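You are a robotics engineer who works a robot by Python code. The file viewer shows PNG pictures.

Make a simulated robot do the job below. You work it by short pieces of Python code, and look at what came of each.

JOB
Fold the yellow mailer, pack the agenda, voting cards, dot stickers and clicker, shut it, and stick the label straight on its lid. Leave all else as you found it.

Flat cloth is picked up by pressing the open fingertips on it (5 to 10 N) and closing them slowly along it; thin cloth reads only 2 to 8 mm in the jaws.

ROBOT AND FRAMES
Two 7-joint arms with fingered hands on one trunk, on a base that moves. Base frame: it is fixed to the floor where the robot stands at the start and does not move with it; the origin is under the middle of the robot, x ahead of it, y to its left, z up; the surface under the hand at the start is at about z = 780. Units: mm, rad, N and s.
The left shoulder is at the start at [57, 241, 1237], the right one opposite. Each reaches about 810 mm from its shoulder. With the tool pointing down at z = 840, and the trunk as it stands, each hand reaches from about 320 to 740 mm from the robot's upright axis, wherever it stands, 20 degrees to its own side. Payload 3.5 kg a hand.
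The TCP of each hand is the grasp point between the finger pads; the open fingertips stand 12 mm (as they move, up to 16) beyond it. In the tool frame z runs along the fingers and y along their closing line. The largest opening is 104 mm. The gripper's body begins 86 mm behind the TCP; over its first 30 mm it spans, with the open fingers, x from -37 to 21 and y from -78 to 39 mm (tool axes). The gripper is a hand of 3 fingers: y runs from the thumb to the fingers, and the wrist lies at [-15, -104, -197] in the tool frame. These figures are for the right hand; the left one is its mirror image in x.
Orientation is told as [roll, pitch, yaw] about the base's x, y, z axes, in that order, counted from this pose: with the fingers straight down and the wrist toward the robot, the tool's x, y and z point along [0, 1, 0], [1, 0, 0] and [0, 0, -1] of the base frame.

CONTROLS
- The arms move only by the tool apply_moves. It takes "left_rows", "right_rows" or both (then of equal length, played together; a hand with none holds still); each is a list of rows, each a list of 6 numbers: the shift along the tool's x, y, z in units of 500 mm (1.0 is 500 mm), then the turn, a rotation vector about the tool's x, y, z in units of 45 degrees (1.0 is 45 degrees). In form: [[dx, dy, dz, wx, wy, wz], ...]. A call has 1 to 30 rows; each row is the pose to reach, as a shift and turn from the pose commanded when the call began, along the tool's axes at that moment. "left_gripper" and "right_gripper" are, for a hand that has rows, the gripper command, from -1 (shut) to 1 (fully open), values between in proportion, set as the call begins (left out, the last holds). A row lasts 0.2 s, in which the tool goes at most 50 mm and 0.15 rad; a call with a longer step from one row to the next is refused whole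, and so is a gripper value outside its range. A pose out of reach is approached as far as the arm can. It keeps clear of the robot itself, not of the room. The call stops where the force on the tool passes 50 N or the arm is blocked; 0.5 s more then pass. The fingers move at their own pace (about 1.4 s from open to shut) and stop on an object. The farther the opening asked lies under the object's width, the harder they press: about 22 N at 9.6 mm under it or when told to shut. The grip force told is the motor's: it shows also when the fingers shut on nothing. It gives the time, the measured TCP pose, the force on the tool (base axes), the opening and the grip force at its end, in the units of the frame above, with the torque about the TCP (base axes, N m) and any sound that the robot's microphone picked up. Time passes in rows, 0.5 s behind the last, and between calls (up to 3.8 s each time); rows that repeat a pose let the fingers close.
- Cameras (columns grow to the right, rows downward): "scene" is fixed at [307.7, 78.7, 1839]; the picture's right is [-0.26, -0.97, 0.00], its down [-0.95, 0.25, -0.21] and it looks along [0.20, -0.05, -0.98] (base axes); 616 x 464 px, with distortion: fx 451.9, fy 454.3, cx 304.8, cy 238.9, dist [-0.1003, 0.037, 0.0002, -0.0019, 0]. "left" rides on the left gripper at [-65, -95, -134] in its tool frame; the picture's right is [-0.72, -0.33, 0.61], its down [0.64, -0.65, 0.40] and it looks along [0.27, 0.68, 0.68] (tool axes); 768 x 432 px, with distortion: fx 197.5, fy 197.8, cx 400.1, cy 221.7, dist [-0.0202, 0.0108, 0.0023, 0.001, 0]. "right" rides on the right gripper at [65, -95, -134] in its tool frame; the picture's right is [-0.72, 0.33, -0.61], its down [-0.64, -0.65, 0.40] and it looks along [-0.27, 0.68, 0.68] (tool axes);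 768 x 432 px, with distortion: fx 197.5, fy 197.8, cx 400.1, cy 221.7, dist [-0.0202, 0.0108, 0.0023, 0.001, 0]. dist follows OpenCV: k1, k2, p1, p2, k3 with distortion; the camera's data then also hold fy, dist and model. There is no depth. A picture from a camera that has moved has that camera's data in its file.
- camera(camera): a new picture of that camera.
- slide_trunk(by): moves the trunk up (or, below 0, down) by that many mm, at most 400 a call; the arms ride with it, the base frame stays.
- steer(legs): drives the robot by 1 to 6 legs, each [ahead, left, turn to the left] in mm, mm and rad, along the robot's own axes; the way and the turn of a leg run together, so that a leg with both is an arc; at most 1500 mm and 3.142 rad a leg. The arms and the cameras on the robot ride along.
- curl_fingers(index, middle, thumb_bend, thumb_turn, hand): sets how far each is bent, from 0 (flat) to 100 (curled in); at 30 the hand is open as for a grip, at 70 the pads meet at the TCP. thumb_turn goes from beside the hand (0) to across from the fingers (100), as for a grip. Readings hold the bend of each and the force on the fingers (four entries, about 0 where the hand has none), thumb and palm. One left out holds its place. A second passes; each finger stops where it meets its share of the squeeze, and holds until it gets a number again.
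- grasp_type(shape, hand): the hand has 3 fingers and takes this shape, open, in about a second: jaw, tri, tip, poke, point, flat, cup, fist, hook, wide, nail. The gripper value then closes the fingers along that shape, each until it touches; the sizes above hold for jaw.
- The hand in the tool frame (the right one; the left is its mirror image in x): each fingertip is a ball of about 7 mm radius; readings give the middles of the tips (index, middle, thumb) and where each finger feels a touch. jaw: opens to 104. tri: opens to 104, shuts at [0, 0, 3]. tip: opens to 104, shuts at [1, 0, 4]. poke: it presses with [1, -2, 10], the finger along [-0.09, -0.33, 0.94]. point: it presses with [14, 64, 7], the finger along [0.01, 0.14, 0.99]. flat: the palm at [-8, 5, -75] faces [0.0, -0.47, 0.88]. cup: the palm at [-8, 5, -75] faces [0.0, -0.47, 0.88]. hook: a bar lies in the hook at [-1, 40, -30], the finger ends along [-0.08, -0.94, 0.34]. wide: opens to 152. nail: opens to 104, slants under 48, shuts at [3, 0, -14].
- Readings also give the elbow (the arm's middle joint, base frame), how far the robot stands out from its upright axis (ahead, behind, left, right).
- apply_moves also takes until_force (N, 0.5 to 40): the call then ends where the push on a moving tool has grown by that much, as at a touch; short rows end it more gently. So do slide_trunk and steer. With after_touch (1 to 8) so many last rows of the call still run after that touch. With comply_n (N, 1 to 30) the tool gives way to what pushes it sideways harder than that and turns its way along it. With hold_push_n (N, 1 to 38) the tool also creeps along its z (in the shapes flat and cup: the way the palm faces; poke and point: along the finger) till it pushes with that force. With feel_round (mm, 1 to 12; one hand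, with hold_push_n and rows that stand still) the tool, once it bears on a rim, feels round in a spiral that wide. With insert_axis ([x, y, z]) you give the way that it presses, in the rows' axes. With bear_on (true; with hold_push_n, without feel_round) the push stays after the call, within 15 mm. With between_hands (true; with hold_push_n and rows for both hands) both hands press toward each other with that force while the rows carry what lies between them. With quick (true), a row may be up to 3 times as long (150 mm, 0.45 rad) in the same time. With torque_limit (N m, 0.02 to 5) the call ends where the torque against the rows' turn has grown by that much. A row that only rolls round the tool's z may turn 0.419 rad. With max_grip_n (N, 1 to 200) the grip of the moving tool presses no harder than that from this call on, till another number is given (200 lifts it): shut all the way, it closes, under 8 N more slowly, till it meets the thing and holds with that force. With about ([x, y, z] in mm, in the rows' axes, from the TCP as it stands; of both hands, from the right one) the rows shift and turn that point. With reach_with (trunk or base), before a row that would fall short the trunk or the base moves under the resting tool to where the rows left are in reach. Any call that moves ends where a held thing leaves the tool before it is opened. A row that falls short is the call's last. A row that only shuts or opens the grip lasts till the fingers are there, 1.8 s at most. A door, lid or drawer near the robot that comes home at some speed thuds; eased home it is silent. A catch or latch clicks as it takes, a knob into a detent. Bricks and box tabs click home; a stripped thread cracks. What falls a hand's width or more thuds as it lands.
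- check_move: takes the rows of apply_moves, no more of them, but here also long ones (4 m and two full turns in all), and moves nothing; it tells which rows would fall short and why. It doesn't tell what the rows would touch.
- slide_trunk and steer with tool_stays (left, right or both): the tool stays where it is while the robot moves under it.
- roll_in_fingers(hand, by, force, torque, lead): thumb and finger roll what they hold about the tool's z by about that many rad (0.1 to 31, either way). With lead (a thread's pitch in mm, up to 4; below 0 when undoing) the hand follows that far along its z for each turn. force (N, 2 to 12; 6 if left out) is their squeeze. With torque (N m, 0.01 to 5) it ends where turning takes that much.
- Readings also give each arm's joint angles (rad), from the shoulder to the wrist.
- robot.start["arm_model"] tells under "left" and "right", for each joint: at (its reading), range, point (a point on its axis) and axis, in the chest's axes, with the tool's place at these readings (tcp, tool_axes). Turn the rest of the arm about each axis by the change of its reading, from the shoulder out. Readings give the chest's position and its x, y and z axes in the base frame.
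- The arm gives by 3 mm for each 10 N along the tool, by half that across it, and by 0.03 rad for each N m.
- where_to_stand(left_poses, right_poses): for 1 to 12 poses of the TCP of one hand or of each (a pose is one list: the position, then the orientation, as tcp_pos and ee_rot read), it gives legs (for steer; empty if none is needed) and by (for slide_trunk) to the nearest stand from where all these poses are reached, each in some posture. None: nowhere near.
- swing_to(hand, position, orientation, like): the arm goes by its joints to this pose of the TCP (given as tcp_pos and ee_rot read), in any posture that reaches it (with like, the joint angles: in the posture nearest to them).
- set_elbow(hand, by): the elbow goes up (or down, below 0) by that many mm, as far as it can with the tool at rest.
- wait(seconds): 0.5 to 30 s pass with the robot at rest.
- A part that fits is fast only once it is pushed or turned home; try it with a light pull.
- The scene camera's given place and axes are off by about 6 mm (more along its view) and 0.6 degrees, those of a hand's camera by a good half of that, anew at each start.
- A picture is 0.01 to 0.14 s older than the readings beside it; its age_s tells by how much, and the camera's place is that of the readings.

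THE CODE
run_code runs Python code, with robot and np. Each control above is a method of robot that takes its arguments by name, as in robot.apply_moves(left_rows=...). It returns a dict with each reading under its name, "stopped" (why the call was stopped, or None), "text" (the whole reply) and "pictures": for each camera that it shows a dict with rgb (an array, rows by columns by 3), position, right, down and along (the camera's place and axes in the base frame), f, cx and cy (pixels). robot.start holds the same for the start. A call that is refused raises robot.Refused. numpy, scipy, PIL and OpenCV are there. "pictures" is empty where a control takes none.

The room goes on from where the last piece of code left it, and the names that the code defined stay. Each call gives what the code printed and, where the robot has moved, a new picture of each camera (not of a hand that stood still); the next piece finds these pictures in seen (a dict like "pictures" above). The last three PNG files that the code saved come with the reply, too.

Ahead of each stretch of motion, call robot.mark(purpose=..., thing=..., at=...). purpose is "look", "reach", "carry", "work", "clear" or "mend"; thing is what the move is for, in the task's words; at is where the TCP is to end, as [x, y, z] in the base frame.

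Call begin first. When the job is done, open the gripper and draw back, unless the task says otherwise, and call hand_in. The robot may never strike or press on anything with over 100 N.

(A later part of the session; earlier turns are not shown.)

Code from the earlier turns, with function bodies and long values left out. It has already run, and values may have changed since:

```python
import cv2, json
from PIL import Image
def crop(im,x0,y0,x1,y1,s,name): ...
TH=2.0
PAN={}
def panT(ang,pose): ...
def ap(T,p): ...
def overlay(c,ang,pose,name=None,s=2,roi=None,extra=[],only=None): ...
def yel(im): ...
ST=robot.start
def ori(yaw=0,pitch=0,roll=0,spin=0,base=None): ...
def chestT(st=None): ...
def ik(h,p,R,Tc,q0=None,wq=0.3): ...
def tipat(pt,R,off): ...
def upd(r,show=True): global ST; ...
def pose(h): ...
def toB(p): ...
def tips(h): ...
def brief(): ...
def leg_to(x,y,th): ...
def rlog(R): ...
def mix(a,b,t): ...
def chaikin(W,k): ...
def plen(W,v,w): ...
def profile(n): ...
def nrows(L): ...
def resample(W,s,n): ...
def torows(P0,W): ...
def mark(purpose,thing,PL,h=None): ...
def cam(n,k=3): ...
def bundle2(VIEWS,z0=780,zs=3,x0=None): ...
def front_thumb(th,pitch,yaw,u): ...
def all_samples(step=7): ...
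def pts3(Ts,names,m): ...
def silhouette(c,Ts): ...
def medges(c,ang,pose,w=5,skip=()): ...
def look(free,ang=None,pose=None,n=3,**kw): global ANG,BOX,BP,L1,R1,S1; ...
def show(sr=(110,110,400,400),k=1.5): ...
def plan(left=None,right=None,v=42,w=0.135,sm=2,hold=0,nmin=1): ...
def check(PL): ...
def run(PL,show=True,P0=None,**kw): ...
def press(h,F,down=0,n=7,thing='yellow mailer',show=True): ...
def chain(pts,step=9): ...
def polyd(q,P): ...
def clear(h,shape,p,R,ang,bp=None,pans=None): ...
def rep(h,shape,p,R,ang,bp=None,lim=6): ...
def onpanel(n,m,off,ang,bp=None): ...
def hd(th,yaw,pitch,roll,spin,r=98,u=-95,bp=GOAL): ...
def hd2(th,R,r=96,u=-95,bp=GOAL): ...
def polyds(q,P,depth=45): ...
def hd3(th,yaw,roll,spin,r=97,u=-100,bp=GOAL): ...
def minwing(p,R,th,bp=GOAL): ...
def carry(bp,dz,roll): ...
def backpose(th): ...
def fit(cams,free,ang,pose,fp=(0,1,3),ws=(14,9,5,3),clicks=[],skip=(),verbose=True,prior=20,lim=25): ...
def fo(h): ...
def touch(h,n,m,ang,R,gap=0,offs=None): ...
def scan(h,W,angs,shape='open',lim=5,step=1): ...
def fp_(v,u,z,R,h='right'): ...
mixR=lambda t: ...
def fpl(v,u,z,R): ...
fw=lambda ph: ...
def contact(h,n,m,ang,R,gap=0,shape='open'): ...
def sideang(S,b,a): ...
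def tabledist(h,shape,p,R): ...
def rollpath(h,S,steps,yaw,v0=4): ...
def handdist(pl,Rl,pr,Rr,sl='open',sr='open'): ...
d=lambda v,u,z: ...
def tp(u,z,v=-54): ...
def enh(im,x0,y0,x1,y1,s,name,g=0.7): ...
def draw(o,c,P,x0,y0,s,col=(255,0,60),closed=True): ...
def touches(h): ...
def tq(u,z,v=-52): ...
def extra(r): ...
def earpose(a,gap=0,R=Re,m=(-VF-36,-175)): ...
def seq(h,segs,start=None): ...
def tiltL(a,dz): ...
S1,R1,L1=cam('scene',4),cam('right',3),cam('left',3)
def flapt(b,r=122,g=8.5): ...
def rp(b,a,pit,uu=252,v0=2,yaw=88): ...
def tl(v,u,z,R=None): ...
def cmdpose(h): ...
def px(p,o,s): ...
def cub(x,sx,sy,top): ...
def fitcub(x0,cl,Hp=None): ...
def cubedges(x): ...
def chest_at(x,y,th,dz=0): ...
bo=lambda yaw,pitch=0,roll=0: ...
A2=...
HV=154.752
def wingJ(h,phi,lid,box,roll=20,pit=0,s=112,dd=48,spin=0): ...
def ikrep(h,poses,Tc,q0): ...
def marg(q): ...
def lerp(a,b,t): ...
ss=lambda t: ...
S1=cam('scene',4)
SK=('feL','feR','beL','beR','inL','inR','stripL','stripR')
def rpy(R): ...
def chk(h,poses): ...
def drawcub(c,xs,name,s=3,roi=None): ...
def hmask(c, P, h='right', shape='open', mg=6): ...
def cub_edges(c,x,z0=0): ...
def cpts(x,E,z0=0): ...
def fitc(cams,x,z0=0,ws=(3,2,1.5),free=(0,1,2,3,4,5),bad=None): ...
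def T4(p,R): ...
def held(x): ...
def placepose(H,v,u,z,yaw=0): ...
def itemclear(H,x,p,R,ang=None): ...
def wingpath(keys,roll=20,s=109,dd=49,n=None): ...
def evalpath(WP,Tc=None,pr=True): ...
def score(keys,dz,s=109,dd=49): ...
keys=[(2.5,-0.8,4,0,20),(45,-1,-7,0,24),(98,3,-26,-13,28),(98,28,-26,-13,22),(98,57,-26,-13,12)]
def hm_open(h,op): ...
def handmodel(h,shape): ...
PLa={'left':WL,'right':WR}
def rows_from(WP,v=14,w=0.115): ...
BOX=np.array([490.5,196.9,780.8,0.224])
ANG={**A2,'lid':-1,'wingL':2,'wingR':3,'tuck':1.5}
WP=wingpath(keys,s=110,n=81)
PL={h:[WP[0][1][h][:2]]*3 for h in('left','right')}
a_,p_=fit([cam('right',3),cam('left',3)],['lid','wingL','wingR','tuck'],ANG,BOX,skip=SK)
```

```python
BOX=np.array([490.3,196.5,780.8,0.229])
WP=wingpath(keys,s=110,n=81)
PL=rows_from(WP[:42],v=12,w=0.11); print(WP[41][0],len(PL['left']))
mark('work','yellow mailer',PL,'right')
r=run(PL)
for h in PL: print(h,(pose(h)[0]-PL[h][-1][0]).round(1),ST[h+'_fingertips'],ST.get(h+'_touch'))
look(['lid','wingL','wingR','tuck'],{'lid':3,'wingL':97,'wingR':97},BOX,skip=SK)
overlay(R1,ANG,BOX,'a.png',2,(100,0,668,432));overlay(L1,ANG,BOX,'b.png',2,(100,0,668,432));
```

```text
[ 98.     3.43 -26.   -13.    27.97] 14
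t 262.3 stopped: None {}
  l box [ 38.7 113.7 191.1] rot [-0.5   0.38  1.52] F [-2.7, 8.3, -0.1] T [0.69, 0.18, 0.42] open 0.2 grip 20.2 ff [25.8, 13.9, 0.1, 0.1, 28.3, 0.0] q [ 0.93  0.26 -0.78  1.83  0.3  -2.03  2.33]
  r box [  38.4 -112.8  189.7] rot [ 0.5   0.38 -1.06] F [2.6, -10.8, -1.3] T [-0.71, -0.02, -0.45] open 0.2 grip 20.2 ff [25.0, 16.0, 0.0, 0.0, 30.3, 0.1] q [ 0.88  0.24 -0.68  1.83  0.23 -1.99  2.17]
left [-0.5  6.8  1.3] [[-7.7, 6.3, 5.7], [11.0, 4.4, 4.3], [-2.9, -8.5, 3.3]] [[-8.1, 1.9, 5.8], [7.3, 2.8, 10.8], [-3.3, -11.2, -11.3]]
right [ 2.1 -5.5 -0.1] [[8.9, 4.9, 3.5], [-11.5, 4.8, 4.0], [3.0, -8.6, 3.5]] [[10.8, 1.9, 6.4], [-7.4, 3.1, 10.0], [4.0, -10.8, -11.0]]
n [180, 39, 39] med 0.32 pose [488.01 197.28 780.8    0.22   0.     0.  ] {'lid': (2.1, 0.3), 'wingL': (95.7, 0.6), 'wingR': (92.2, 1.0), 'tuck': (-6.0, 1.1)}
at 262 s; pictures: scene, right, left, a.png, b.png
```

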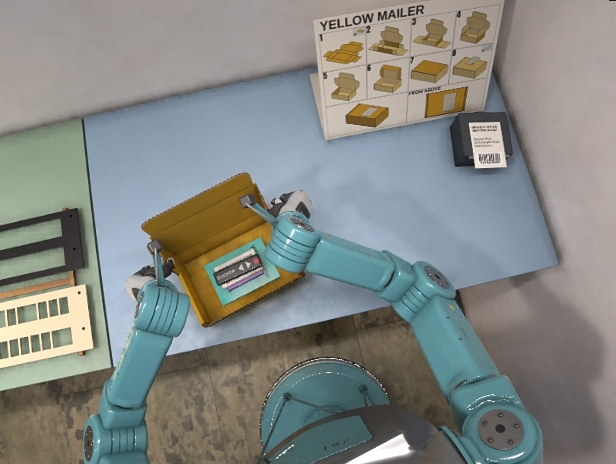

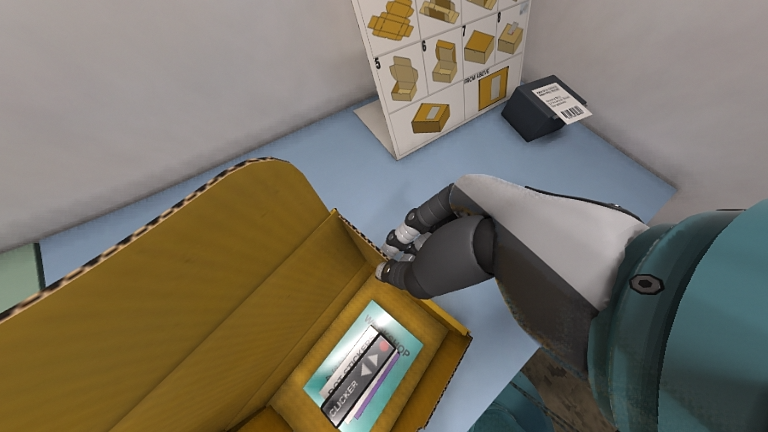

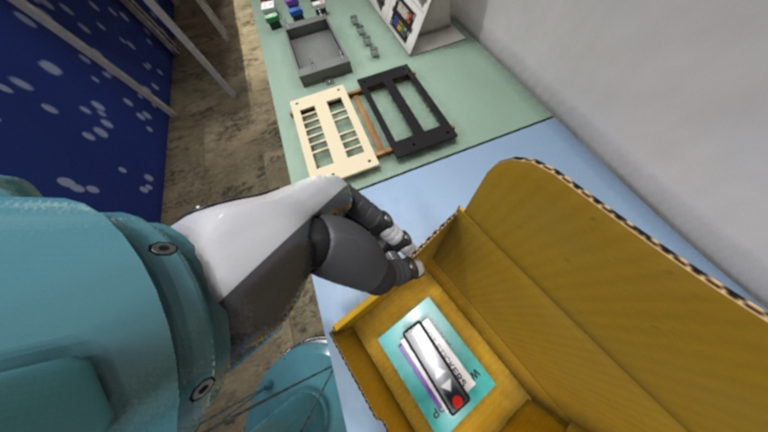

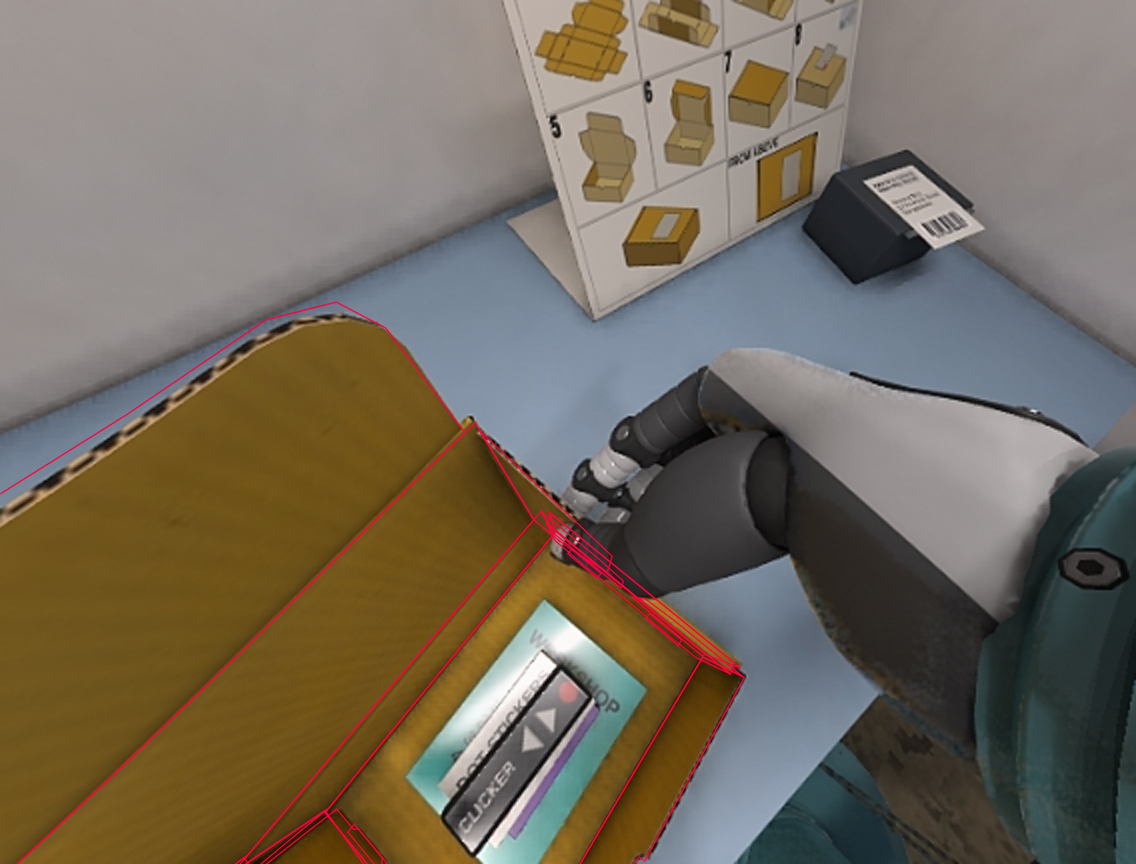

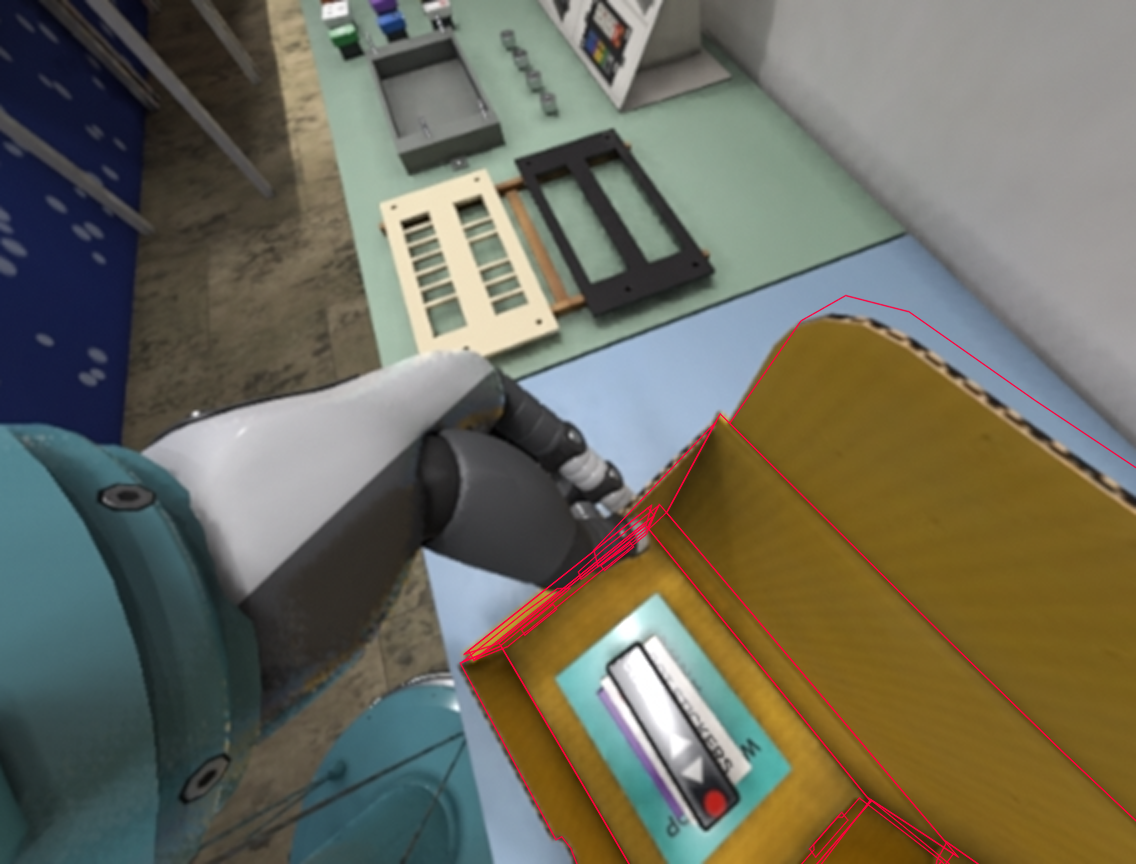

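```python
for h in('left','right'):
    p,R=pose(h); T=np.array([toB(p+R@t) for t in ST[h+'_touch']]); C=np.array([toB(t) for t in tips(h)])
    print(h,'touch',T.round(1).tolist(),'tips',C.round(1).tolist())
    Tl=np.linalg.inv(panT(ANG,BOX)['lid']); Cl=ap(Tl,tips(h)); Tt=ap(Tl,p+np.array(ST[h+'_touch'])@R.T); print('  lid frame tips',(Cl-[HV,0,0]).round(1).tolist(),'touch',(Tt-[HV,0,0]).round(1).tolist())
Ts=panT({**ANG,'wingL':90,'wingR':90},BOX)
for n in('wingL','inL'): print(n,[toB(ap(Ts[n],[*PAN[n]['poly'][3],z])).round(1) for z in(0,TH)],PAN[n]['h0'])
crop(R1['rgb'],280,180,480,360,6,'a.png'); crop(L1['rgb'],320,180,520,360,6,'b.png'); crop(S1['rgb'],120,160,330,340,5,'c.png')
```

```text
left touch [[49.3, 111.5, 189.3], [37.7, 111.1, 178.0], [35.4, 107.5, 205.9]] tips [[50.0, 115.6, 187.6], [32.3, 115.6, 181.1], [41.2, 103.6, 192.8]]
  lid frame tips [[109.8, 115.6, 40.9], [102.6, 115.6, 58.3], [114.7, 103.6, 49.9]] touch [[111.5, 111.5, 41.7], [99.8, 111.1, 52.8], [127.5, 107.5, 56.3]]
right touch [[54.3, -111.5, 188.6], [39.7, -112.4, 177.1], [38.4, -108.5, 204.4]] tips [[52.3, -115.7, 189.0], [34.3, -117.0, 179.5], [43.5, -104.1, 191.4]]
  lid frame tips [[111.4, -115.7, 38.7], [101.1, -117.0, 56.2], [113.3, -104.1, 47.6]] touch [[111.1, -111.5, 36.7], [98.9, -112.4, 50.7], [126.2, -108.5, 53.2]]
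wingL [array([ 43. , 113.1, 108.7]), array([ 43. , 111.1, 108.7])] [  0.  112.1   1. ]
inL [array([ 56.5, 115.1,   3. ]), array([ 56.5, 117.1,   3. ])] [  0.   205.34   1.  ]
at 262 s; pictures: a.png, b.png, c.png
```

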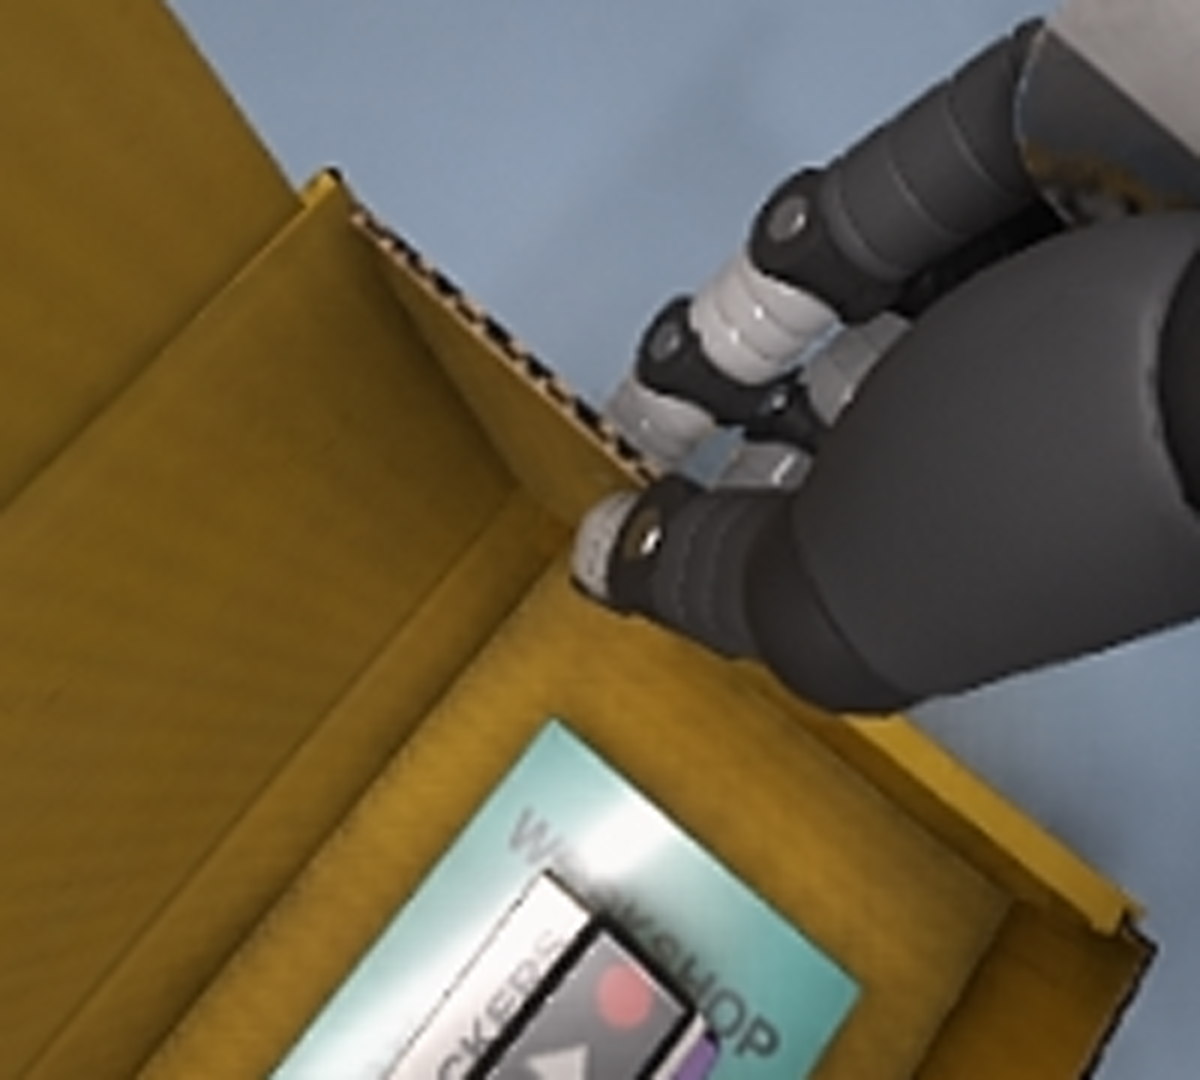

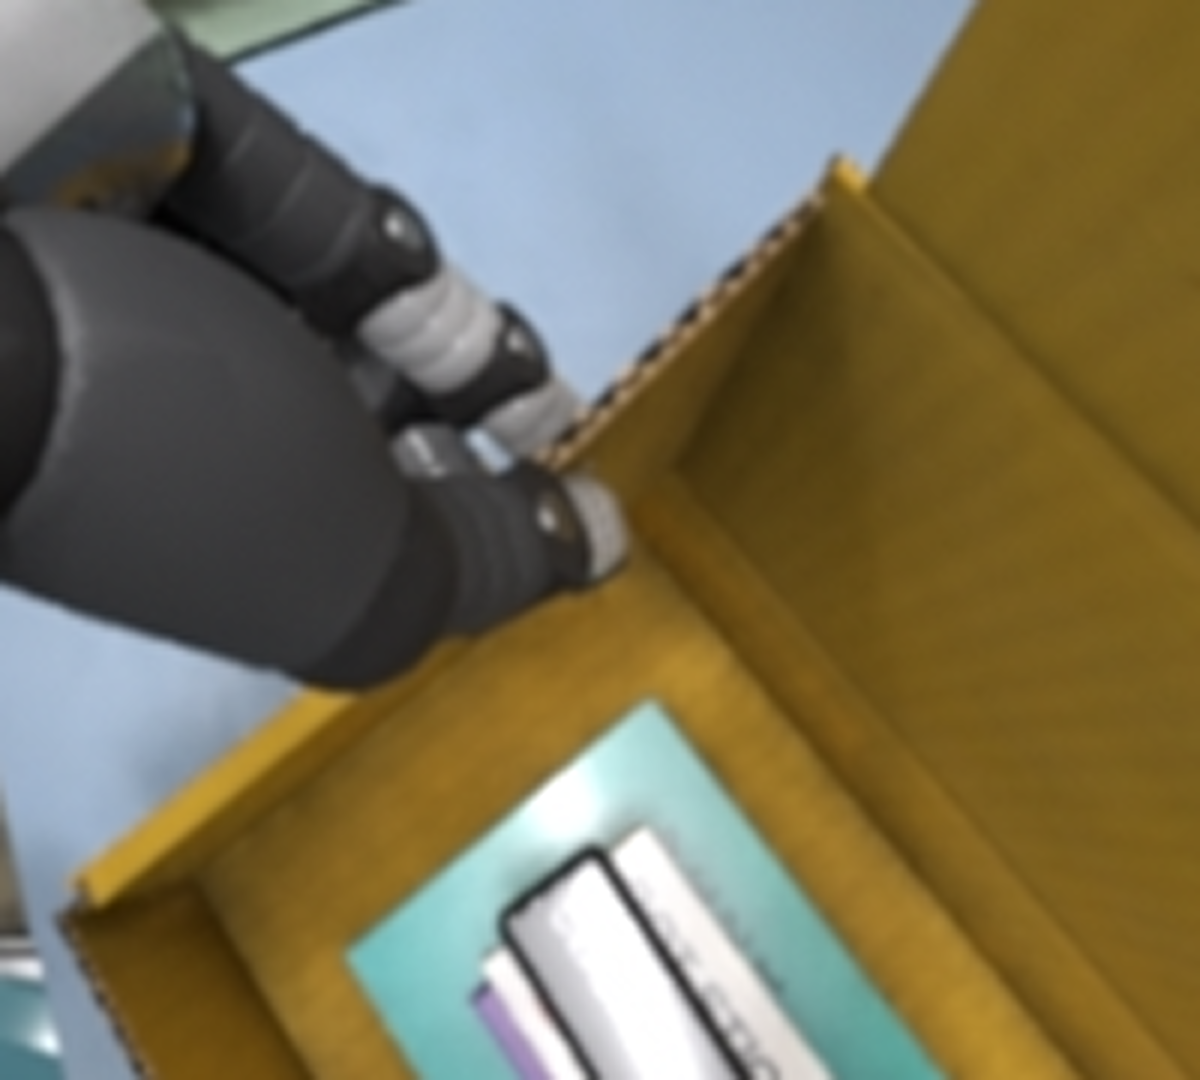

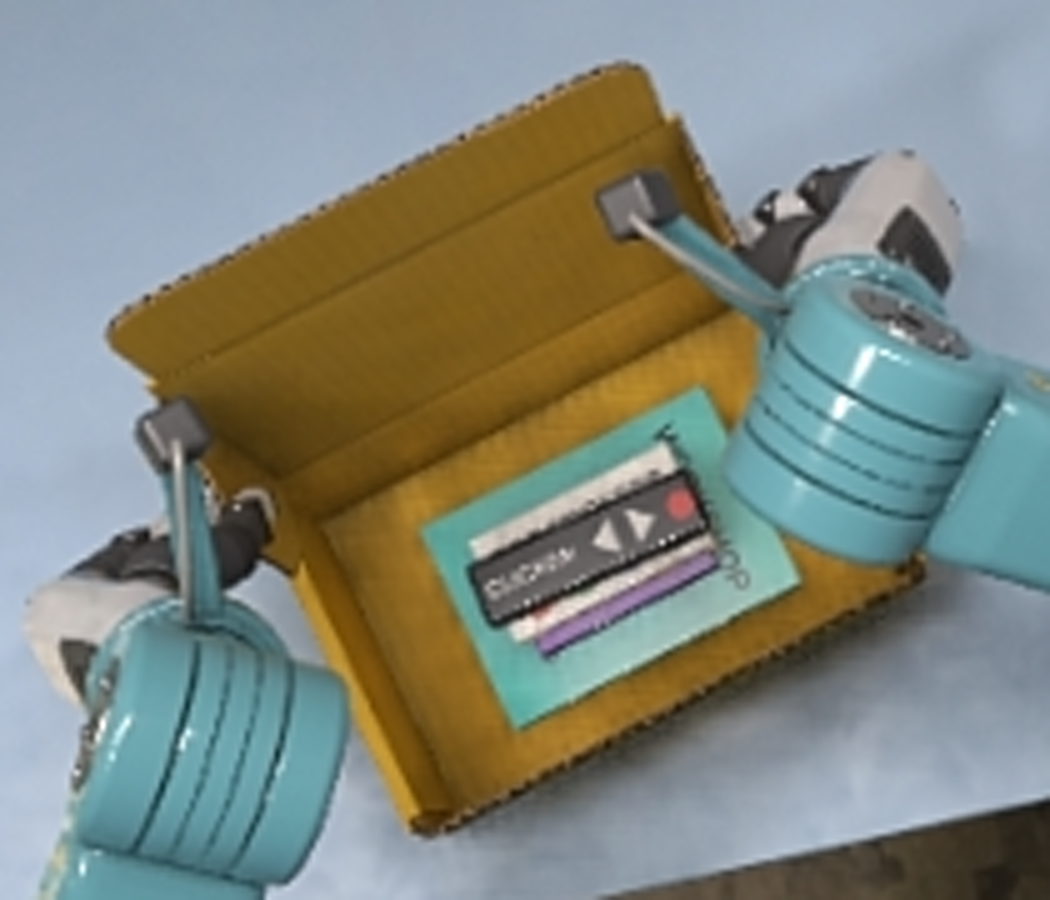

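```python
BOX=np.array([489.8,196.8,780.8,0.226])
keys2=[(98,3.4,-26,-13,28),(101.5,12,-26,-14,26),(102,30,-24,-13,22),(102,44,-22,-11,18),(101,57,-20,-9,14)]
WP2=wingpath(keys2,s=109.5,n=61)
print(evalpath(WP2[::10],pr=True))
PL=rows_from(WP2,v=12,w=0.09); print(check(PL))
for h in PL: print(PL[h][0][0]-cmdpose(h)[0])
```

```text
[ 98.   3. -26. -13.  28.] | l e0 m0.15 [ 1.2  0.4 -1.1  1.8  0.6 -1.9  2.6] {} | r e0 m0.16 [ 1.1  0.4 -1.   1.8  0.6 -1.9  2.4] {}  (115.1, np.str_('cam'), np.str_('cam'))
[101.   8. -26. -14.  27.] | l e0 m0.14 [ 1.1  0.4 -1.1  1.9  0.5 -1.9  2.7] {} | r e0 m0.19 [ 1.1  0.5 -1.1  1.9  0.5 -1.8  2.6] {}  (108.3, np.str_('cam'), np.str_('cam'))
[102.  17. -26. -14.  25.] | l e0 m0.06 [ 0.8  0.3 -0.9  2.   0.1 -1.9  2.5] {} | r e0 m0.14 [ 0.8  0.4 -0.9  2.   0.2 -1.9  2.5] {}  (103.3, np.str_('cam'), np.str_('cam'))
[102.  30. -24. -13.  22.] | l e0 m0.31 [ 0.3  0.  -0.6  2.1 -0.5 -1.7  2.1] {} | r e0 m0.32 [ 0.4  0.2 -0.7  2.1 -0.4 -1.7  2.2] {}  (91.9, np.str_('cam'), np.str_('cam'))
[102.  40. -23. -12.  19.] | l e0 m0.39 [ 0.2 -0.  -0.6  2.1 -0.7 -1.5  2.2] {} | r e0 m0.40 [ 0.2  0.  -0.6  2.1 -0.6 -1.4  2.1] {}  (79.6, np.str_('wrist'), np.str_('wrist'))
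[102.  48. -21. -10.  17.] | l e0 m0.40 [ 0.1 -0.  -0.7  2.  -0.9 -1.3  2.3] {} | r e0 m0.44 [ 0.1  0.  -0.6  2.1 -0.8 -1.3  2.3] {}  (66.1, np.str_('wrist'), np.str_('wrist'))
[101.  57. -20.  -9.  14.] | l e0 m0.41 [-0.   0.  -0.7  2.  -1.1 -1.2  2.5] {} | r e0 m0.44 [-0.   0.  -0.6  2.  -1.  -1.1  2.5] {}  (56.5, np.str_('wrist'), np.str_('wrist'))
[np.float64(0.020326185233946838), 0.05861998503414334, 56.5]
12 rows; every row is in reach
[-3.87 -2.14 -2.42]
[-5.17  0.66 -2.42]
at 262 s; pictures: scene
```

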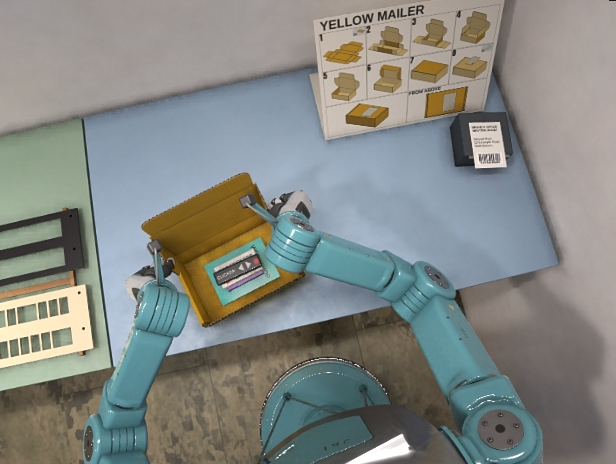

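```python
keys2=[(98,3.4,-26,-13,28),(101.5,12,-26,-14,26),(102,30,-25,-13,22),(102,44,-23,-11,18),(101,58,-22,-9,14)]
WP2=wingpath(keys2,s=109.5,n=61); PL=rows_from(WP2,v=11,w=0.08)
mark('work','yellow mailer',PL,'right')
r=run(PL)
for h in PL: print(h,(pose(h)[0]-PL[h][-1][0]).round(1),ST[h+'_fingertips'],ST.get(h+'_touch'))
look(['lid','wingL','wingR','tuck'],{'lid':57,'wingL':97,'wingR':97,'tuck':2},BOX,skip=SK)
overlay(R1,ANG,BOX,'a.png',2,(100,0,668,432));overlay(L1,ANG,BOX,'b.png',2,(100,0,668,432));overlay(S1,ANG,BOX,'c.png',5,(130,170,330,350));
```

```text
t 265.4 stopped: None {}
  l box [-31.9 109.2 107.9] rot [-1.23  0.16  1.48] F [-3.2, 6.5, 4.6] T [0.15, -0.19, 0.48] open 0.2 grip 19.8 ff [22.2, 4.5, 0.0, 0.0, 20.8, 0.0] q [ 0.34  0.33 -1.07  1.96 -0.83 -1.56  2.85]
  r box [ -34.4 -107.3  106.6] rot [ 1.22  0.16 -1.02] F [2.6, -5.9, 0.8] T [-0.1, -0.16, -0.45] open 0.3 grip 20.0 ff [20.6, 7.4, 0.0, 0.1, 22.4, 0.1] q [ 0.26  0.36 -0.96  1.99 -0.82 -1.41  2.78]
left [1.2 5.6 4. ] [[-6.4, 6.1, 4.7], [11.3, 5.1, 3.8], [-0.3, -7.2, 1.6]] [[-5.2, 2.4, 6.4], [9.3, 1.2, 7.7], [-0.1, -8.4, -11.6]]
right [ 0.6 -3.2  2.7] [[5.6, 5.3, 3.7], [-11.4, 6.3, 3.2], [0.1, -7.0, 2.4]] [[6.4, 2.3, 4.6], [-8.9, 1.6, 9.1], [0.5, -7.4, -11.7]]
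n [202, 26, 48] med 0.43 pose [491.58 197.66 780.8    0.22   0.     0.  ] {'lid': (56.6, 0.2), 'wingL': (99.7, 1.0), 'wingR': (97.1, 2.0), 'tuck': (1.0, 0.9)}
at 265 s; pictures: scene, right, left, a.png, b.png, c.png
```

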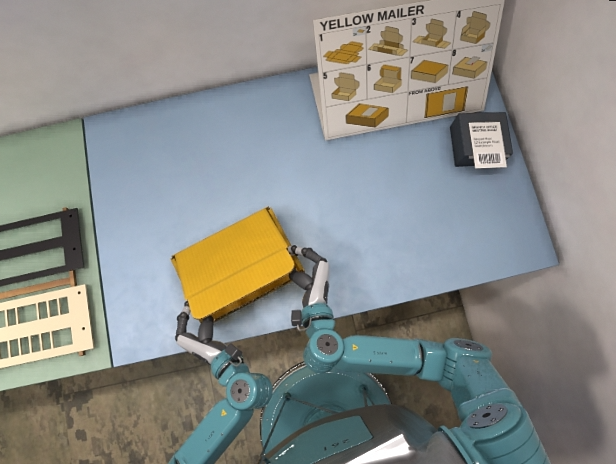

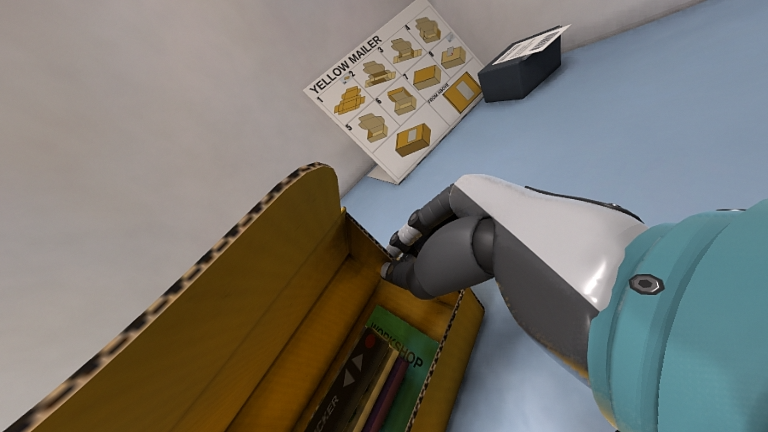

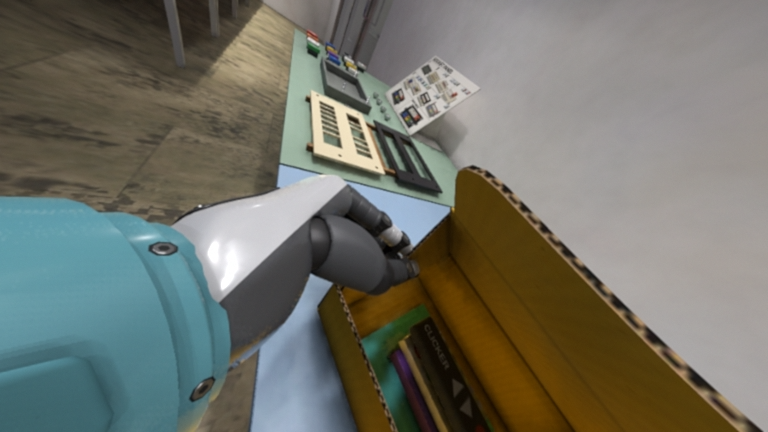

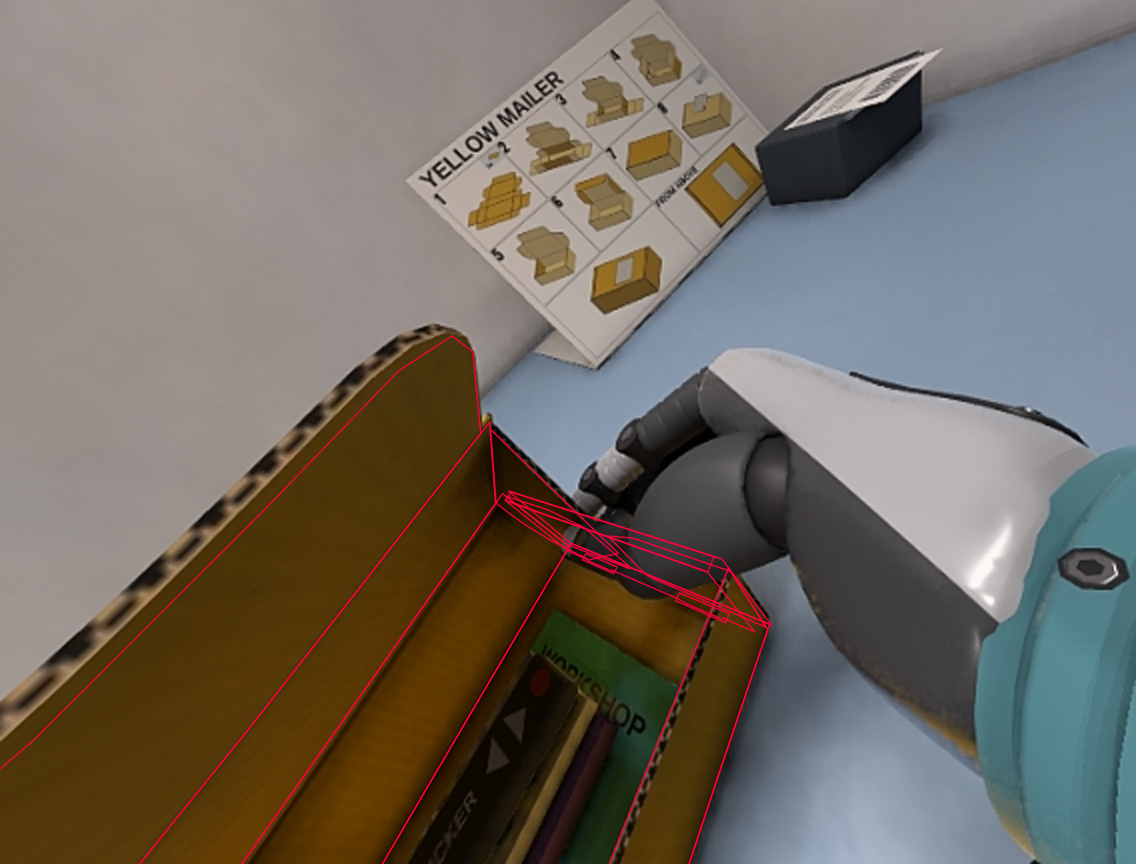

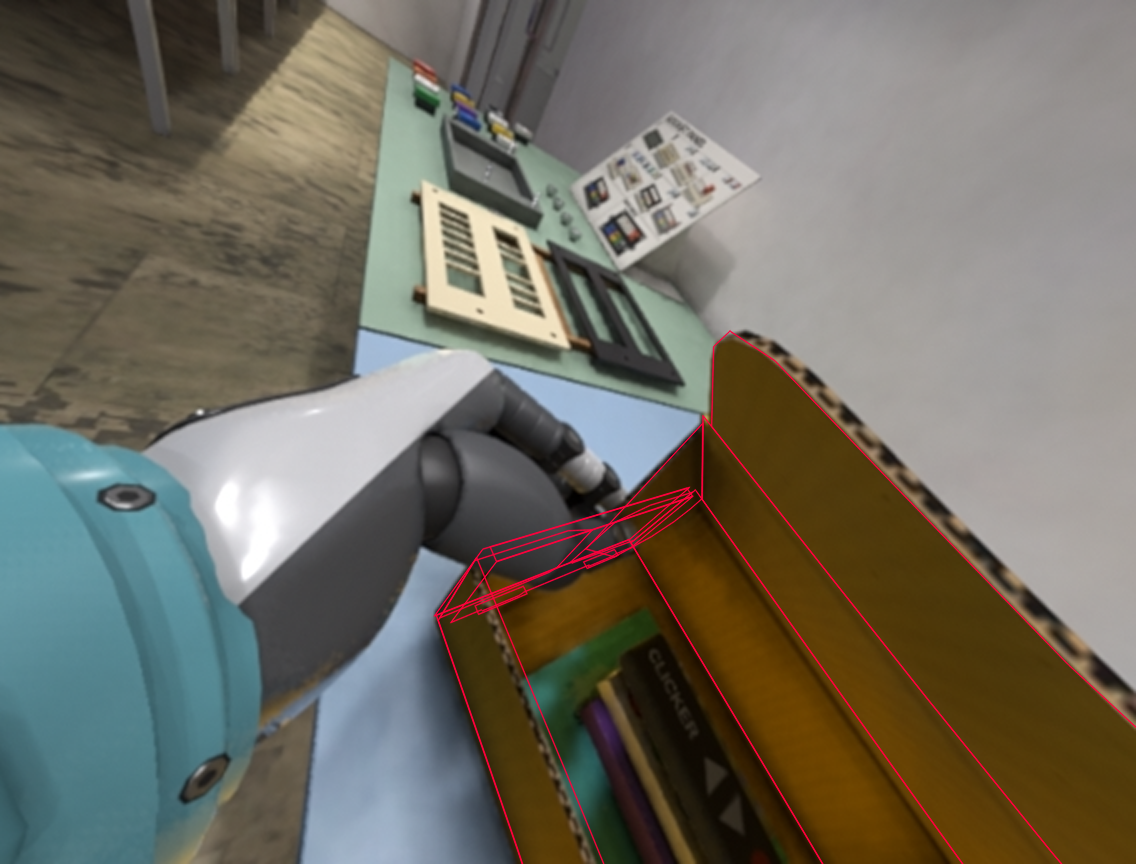

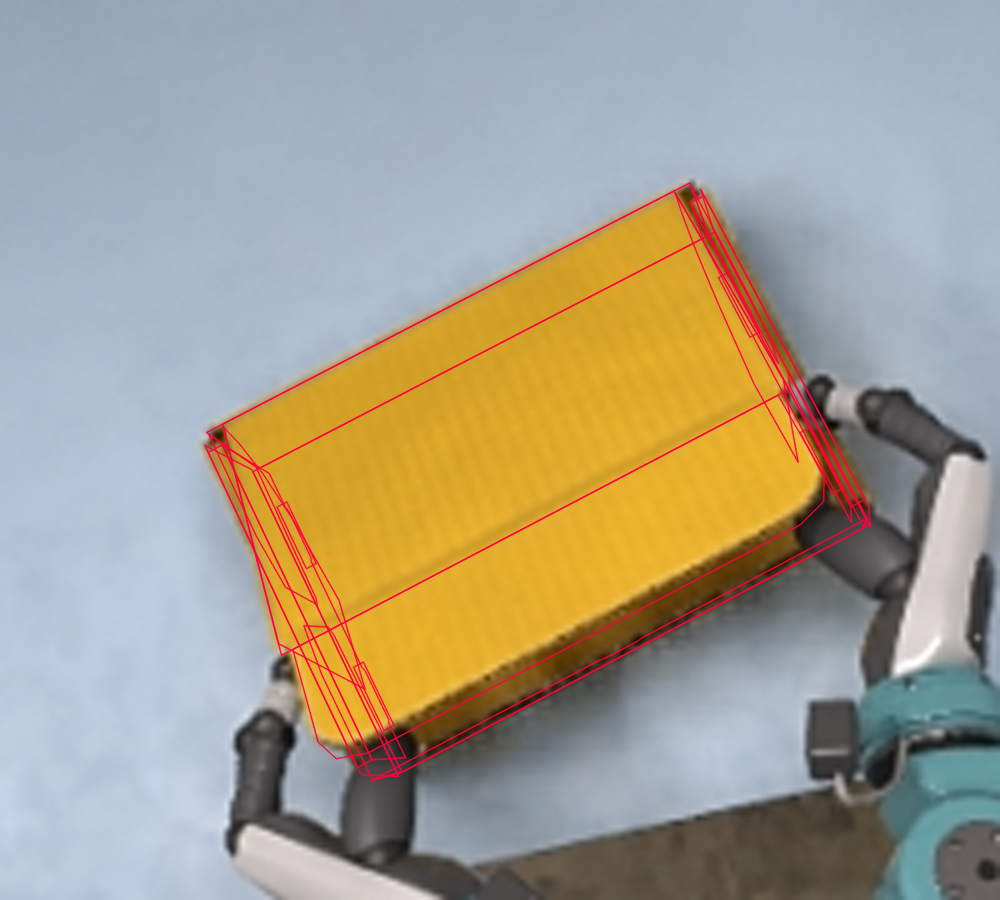

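```python
def gam(im,x0,y0,x1,y1,s,name,g=0.5):
    a=cv2.resize(im[y0:y1,x0:x1].astype(np.float32),None,fx=s,fy=s,interpolation=cv2.INTER_CUBIC).clip(0,255)/255
    Image.fromarray((255*(a**g)).astype(np.uint8)).save(name)
R2,L2=cam('right',8),cam('left',8)
gam(R2['rgb'],280,170,500,390,5,'a.png'); gam(L2['rgb'],300,170,520,390,5,'b.png')
a_,p_=fit([S1,R2,L2],['lid','tuck','front','back'],{**ANG,'lid':54},BOX,skip=SK+('wingL','wingR'))
a_,p_=fit([R2,L2],['lid','tuck','front','back'],{**ANG,'lid':54},BOX,skip=SK+('wingL','wingR'))
a_,p_=fit([S1],['lid','front','back'],{**ANG,'lid':52},BOX,skip=SK+('wingL','wingR'))
overlay(S1,a_,p_,'c.png',5,(130,170,330,350));
```

```text
n [204, 29, 43] med 0.43 pose [491.49 197.13 780.8    0.22   0.     0.  ] {'lid': (57.1, 0.4), 'tuck': (0.5, 1.0), 'front': (84.9, 0.3), 'back': (85.2, 0.2)}
n [34, 50] med 0.23 pose [490.86 196.78 780.8    0.23   0.     0.  ] {'lid': (60.1, 2.6), 'tuck': (-2.5, 2.3), 'front': (83.8, 0.6), 'back': (83.1, 1.9)}
n [207] med 0.18 pose [493.38 197.01 780.8    0.22   0.     0.  ] {'lid': (52.2, 0.8), 'front': (83.8, 0.3), 'back': (86.6, 0.2)}
at 265 s; pictures: a.png, b.png, c.png
```

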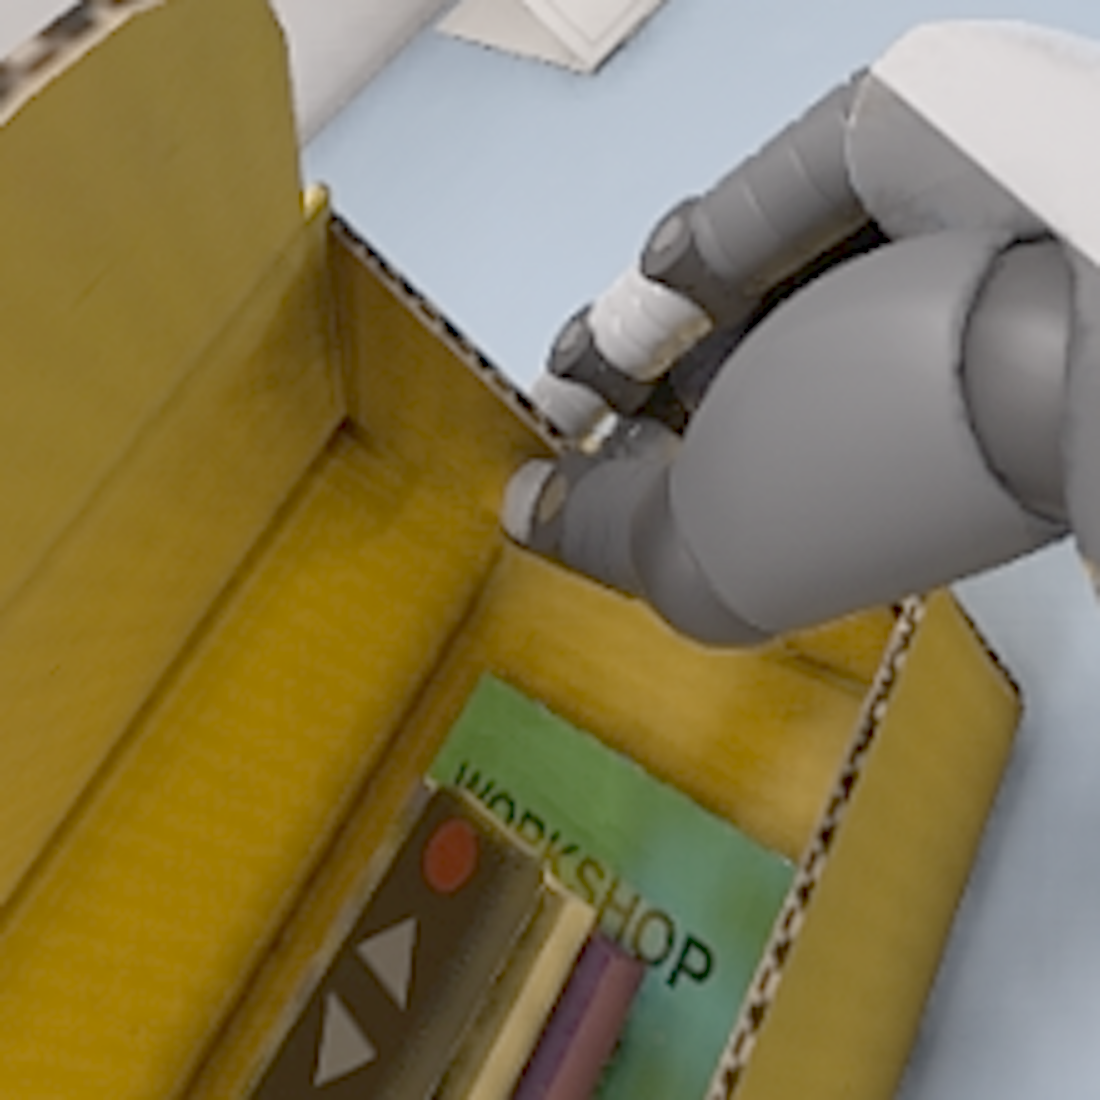

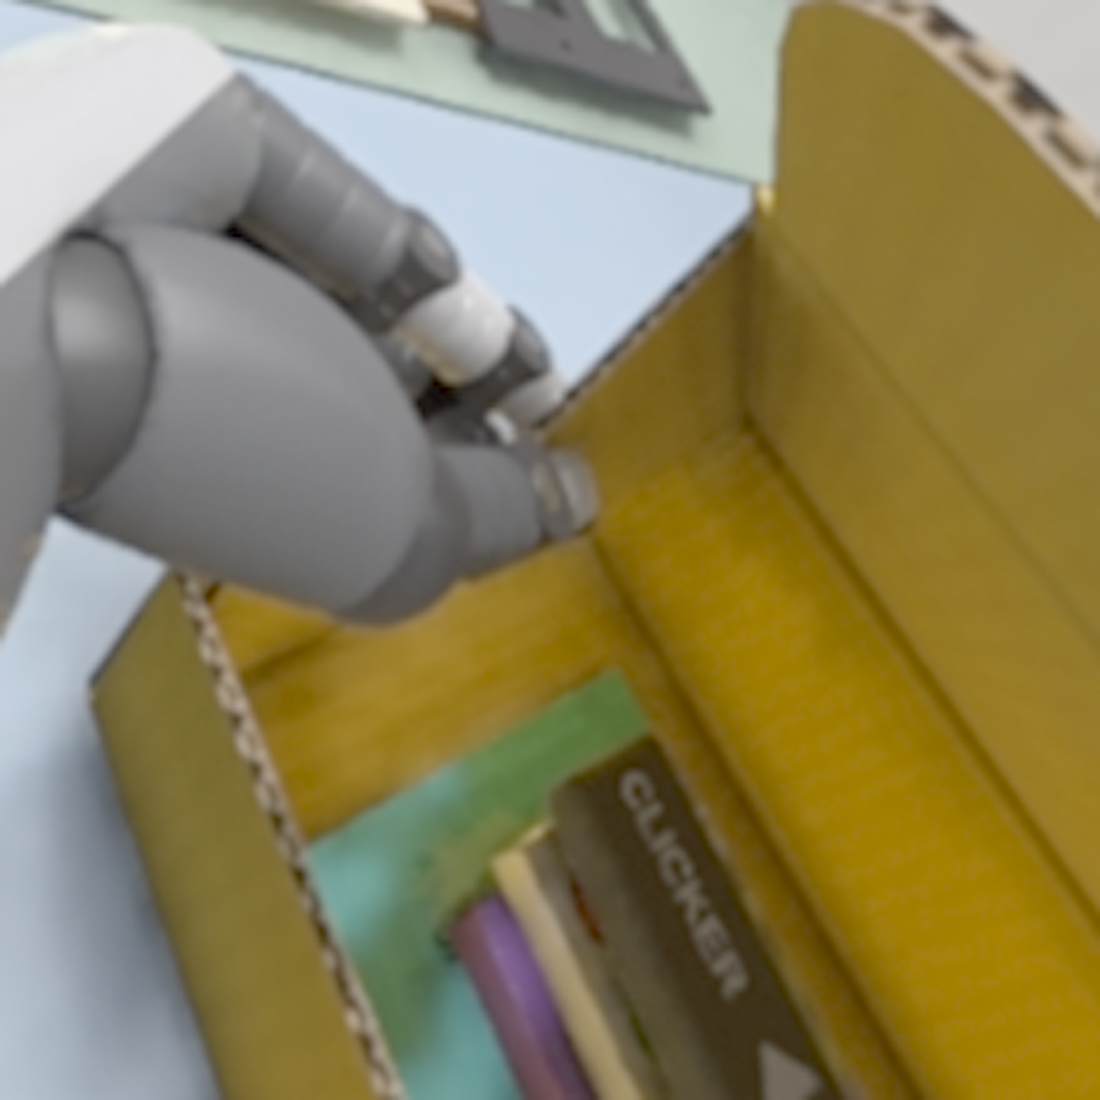

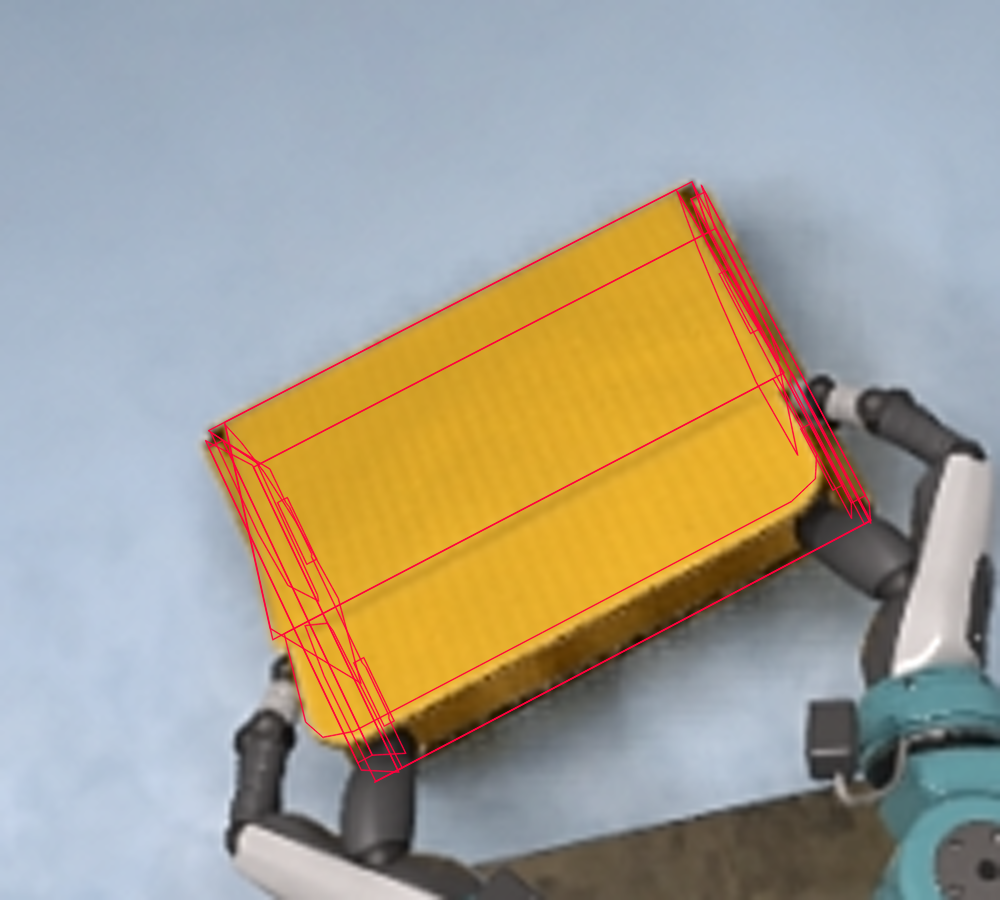

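```python
BOX=np.array([491.2,196.9,780.8,0.225]); ANG={**A2,'front':84.5,'back':85.3,'lid':55.5,'wingL':96,'wingR':96,'tuck':0}
PL={}
for h,sg in(('left',1),('right',-1)):
    p,R=cmdpose(h); back=d(-np.cos(0.45),0,np.sin(0.45))
    Rn=lerp((p,R),(p,ori(0,30)),0.12)[1]
    PL[h]=[(p+d(0,sg*3,0),R),(p+d(0,sg*6,0),R)]+seq(h,[([(p+d(0,sg*9,0)+back*30,R),(p+d(0,sg*24,0)+back*62,Rn)],24,0.1,1)],(p+d(0,sg*6,0),R))
    for p,R in PL[h]:
        print(h,toB(p).round(0),[rep(h,32,p,R,{**ANG,'lid':l,'wingL':89,'wingR':89},BOX,6) for l in(55,45)])
print(check(PL))
```

```text
left [-36. 107. 104.] [{'sideL/middle': 4.7, 'stripL/middle': 4.7, 'wingL/middle': 5.6}, {'sideL/middle': 4.7, 'stripL/middle': 4.7}]
left [-36. 110. 104.] [{'sideL/middle': 5.9, 'stripL/middle': 5.9}, {'sideL/middle': 5.9, 'stripL/middle': 5.9}]
left [-46. 111. 109.] [{}, {}]
left [-62. 114. 116.] [{}, {}]
left [-75. 120. 123.] [{}, {}]
left [-87. 126. 128.] [{}, {}]
left [-92. 128. 131.] [{}, {}]
right [ -36. -107.  104.] [{'sideR/middle': 4.6, 'stripR/middle': 4.6, 'wingR/middle': 5.2}, {'sideR/middle': 4.6, 'stripR/middle': 4.6, 'wingR/index': 5.9}]
right [ -36. -110.  104.] [{'sideR/middle': 5.7, 'stripR/middle': 5.7}, {'sideR/middle': 5.7, 'stripR/middle': 5.7}]
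right [ -45. -111.  109.] [{}, {}]
right [ -62. -114.  116.] [{}, {}]
right [ -75. -119.  123.] [{}, {}]
right [ -86. -125.  128.] [{}, {}]
right [ -91. -128.  131.] [{}, {}]
7 rows; every row is in reach
at 265 s; pictures: scene
```

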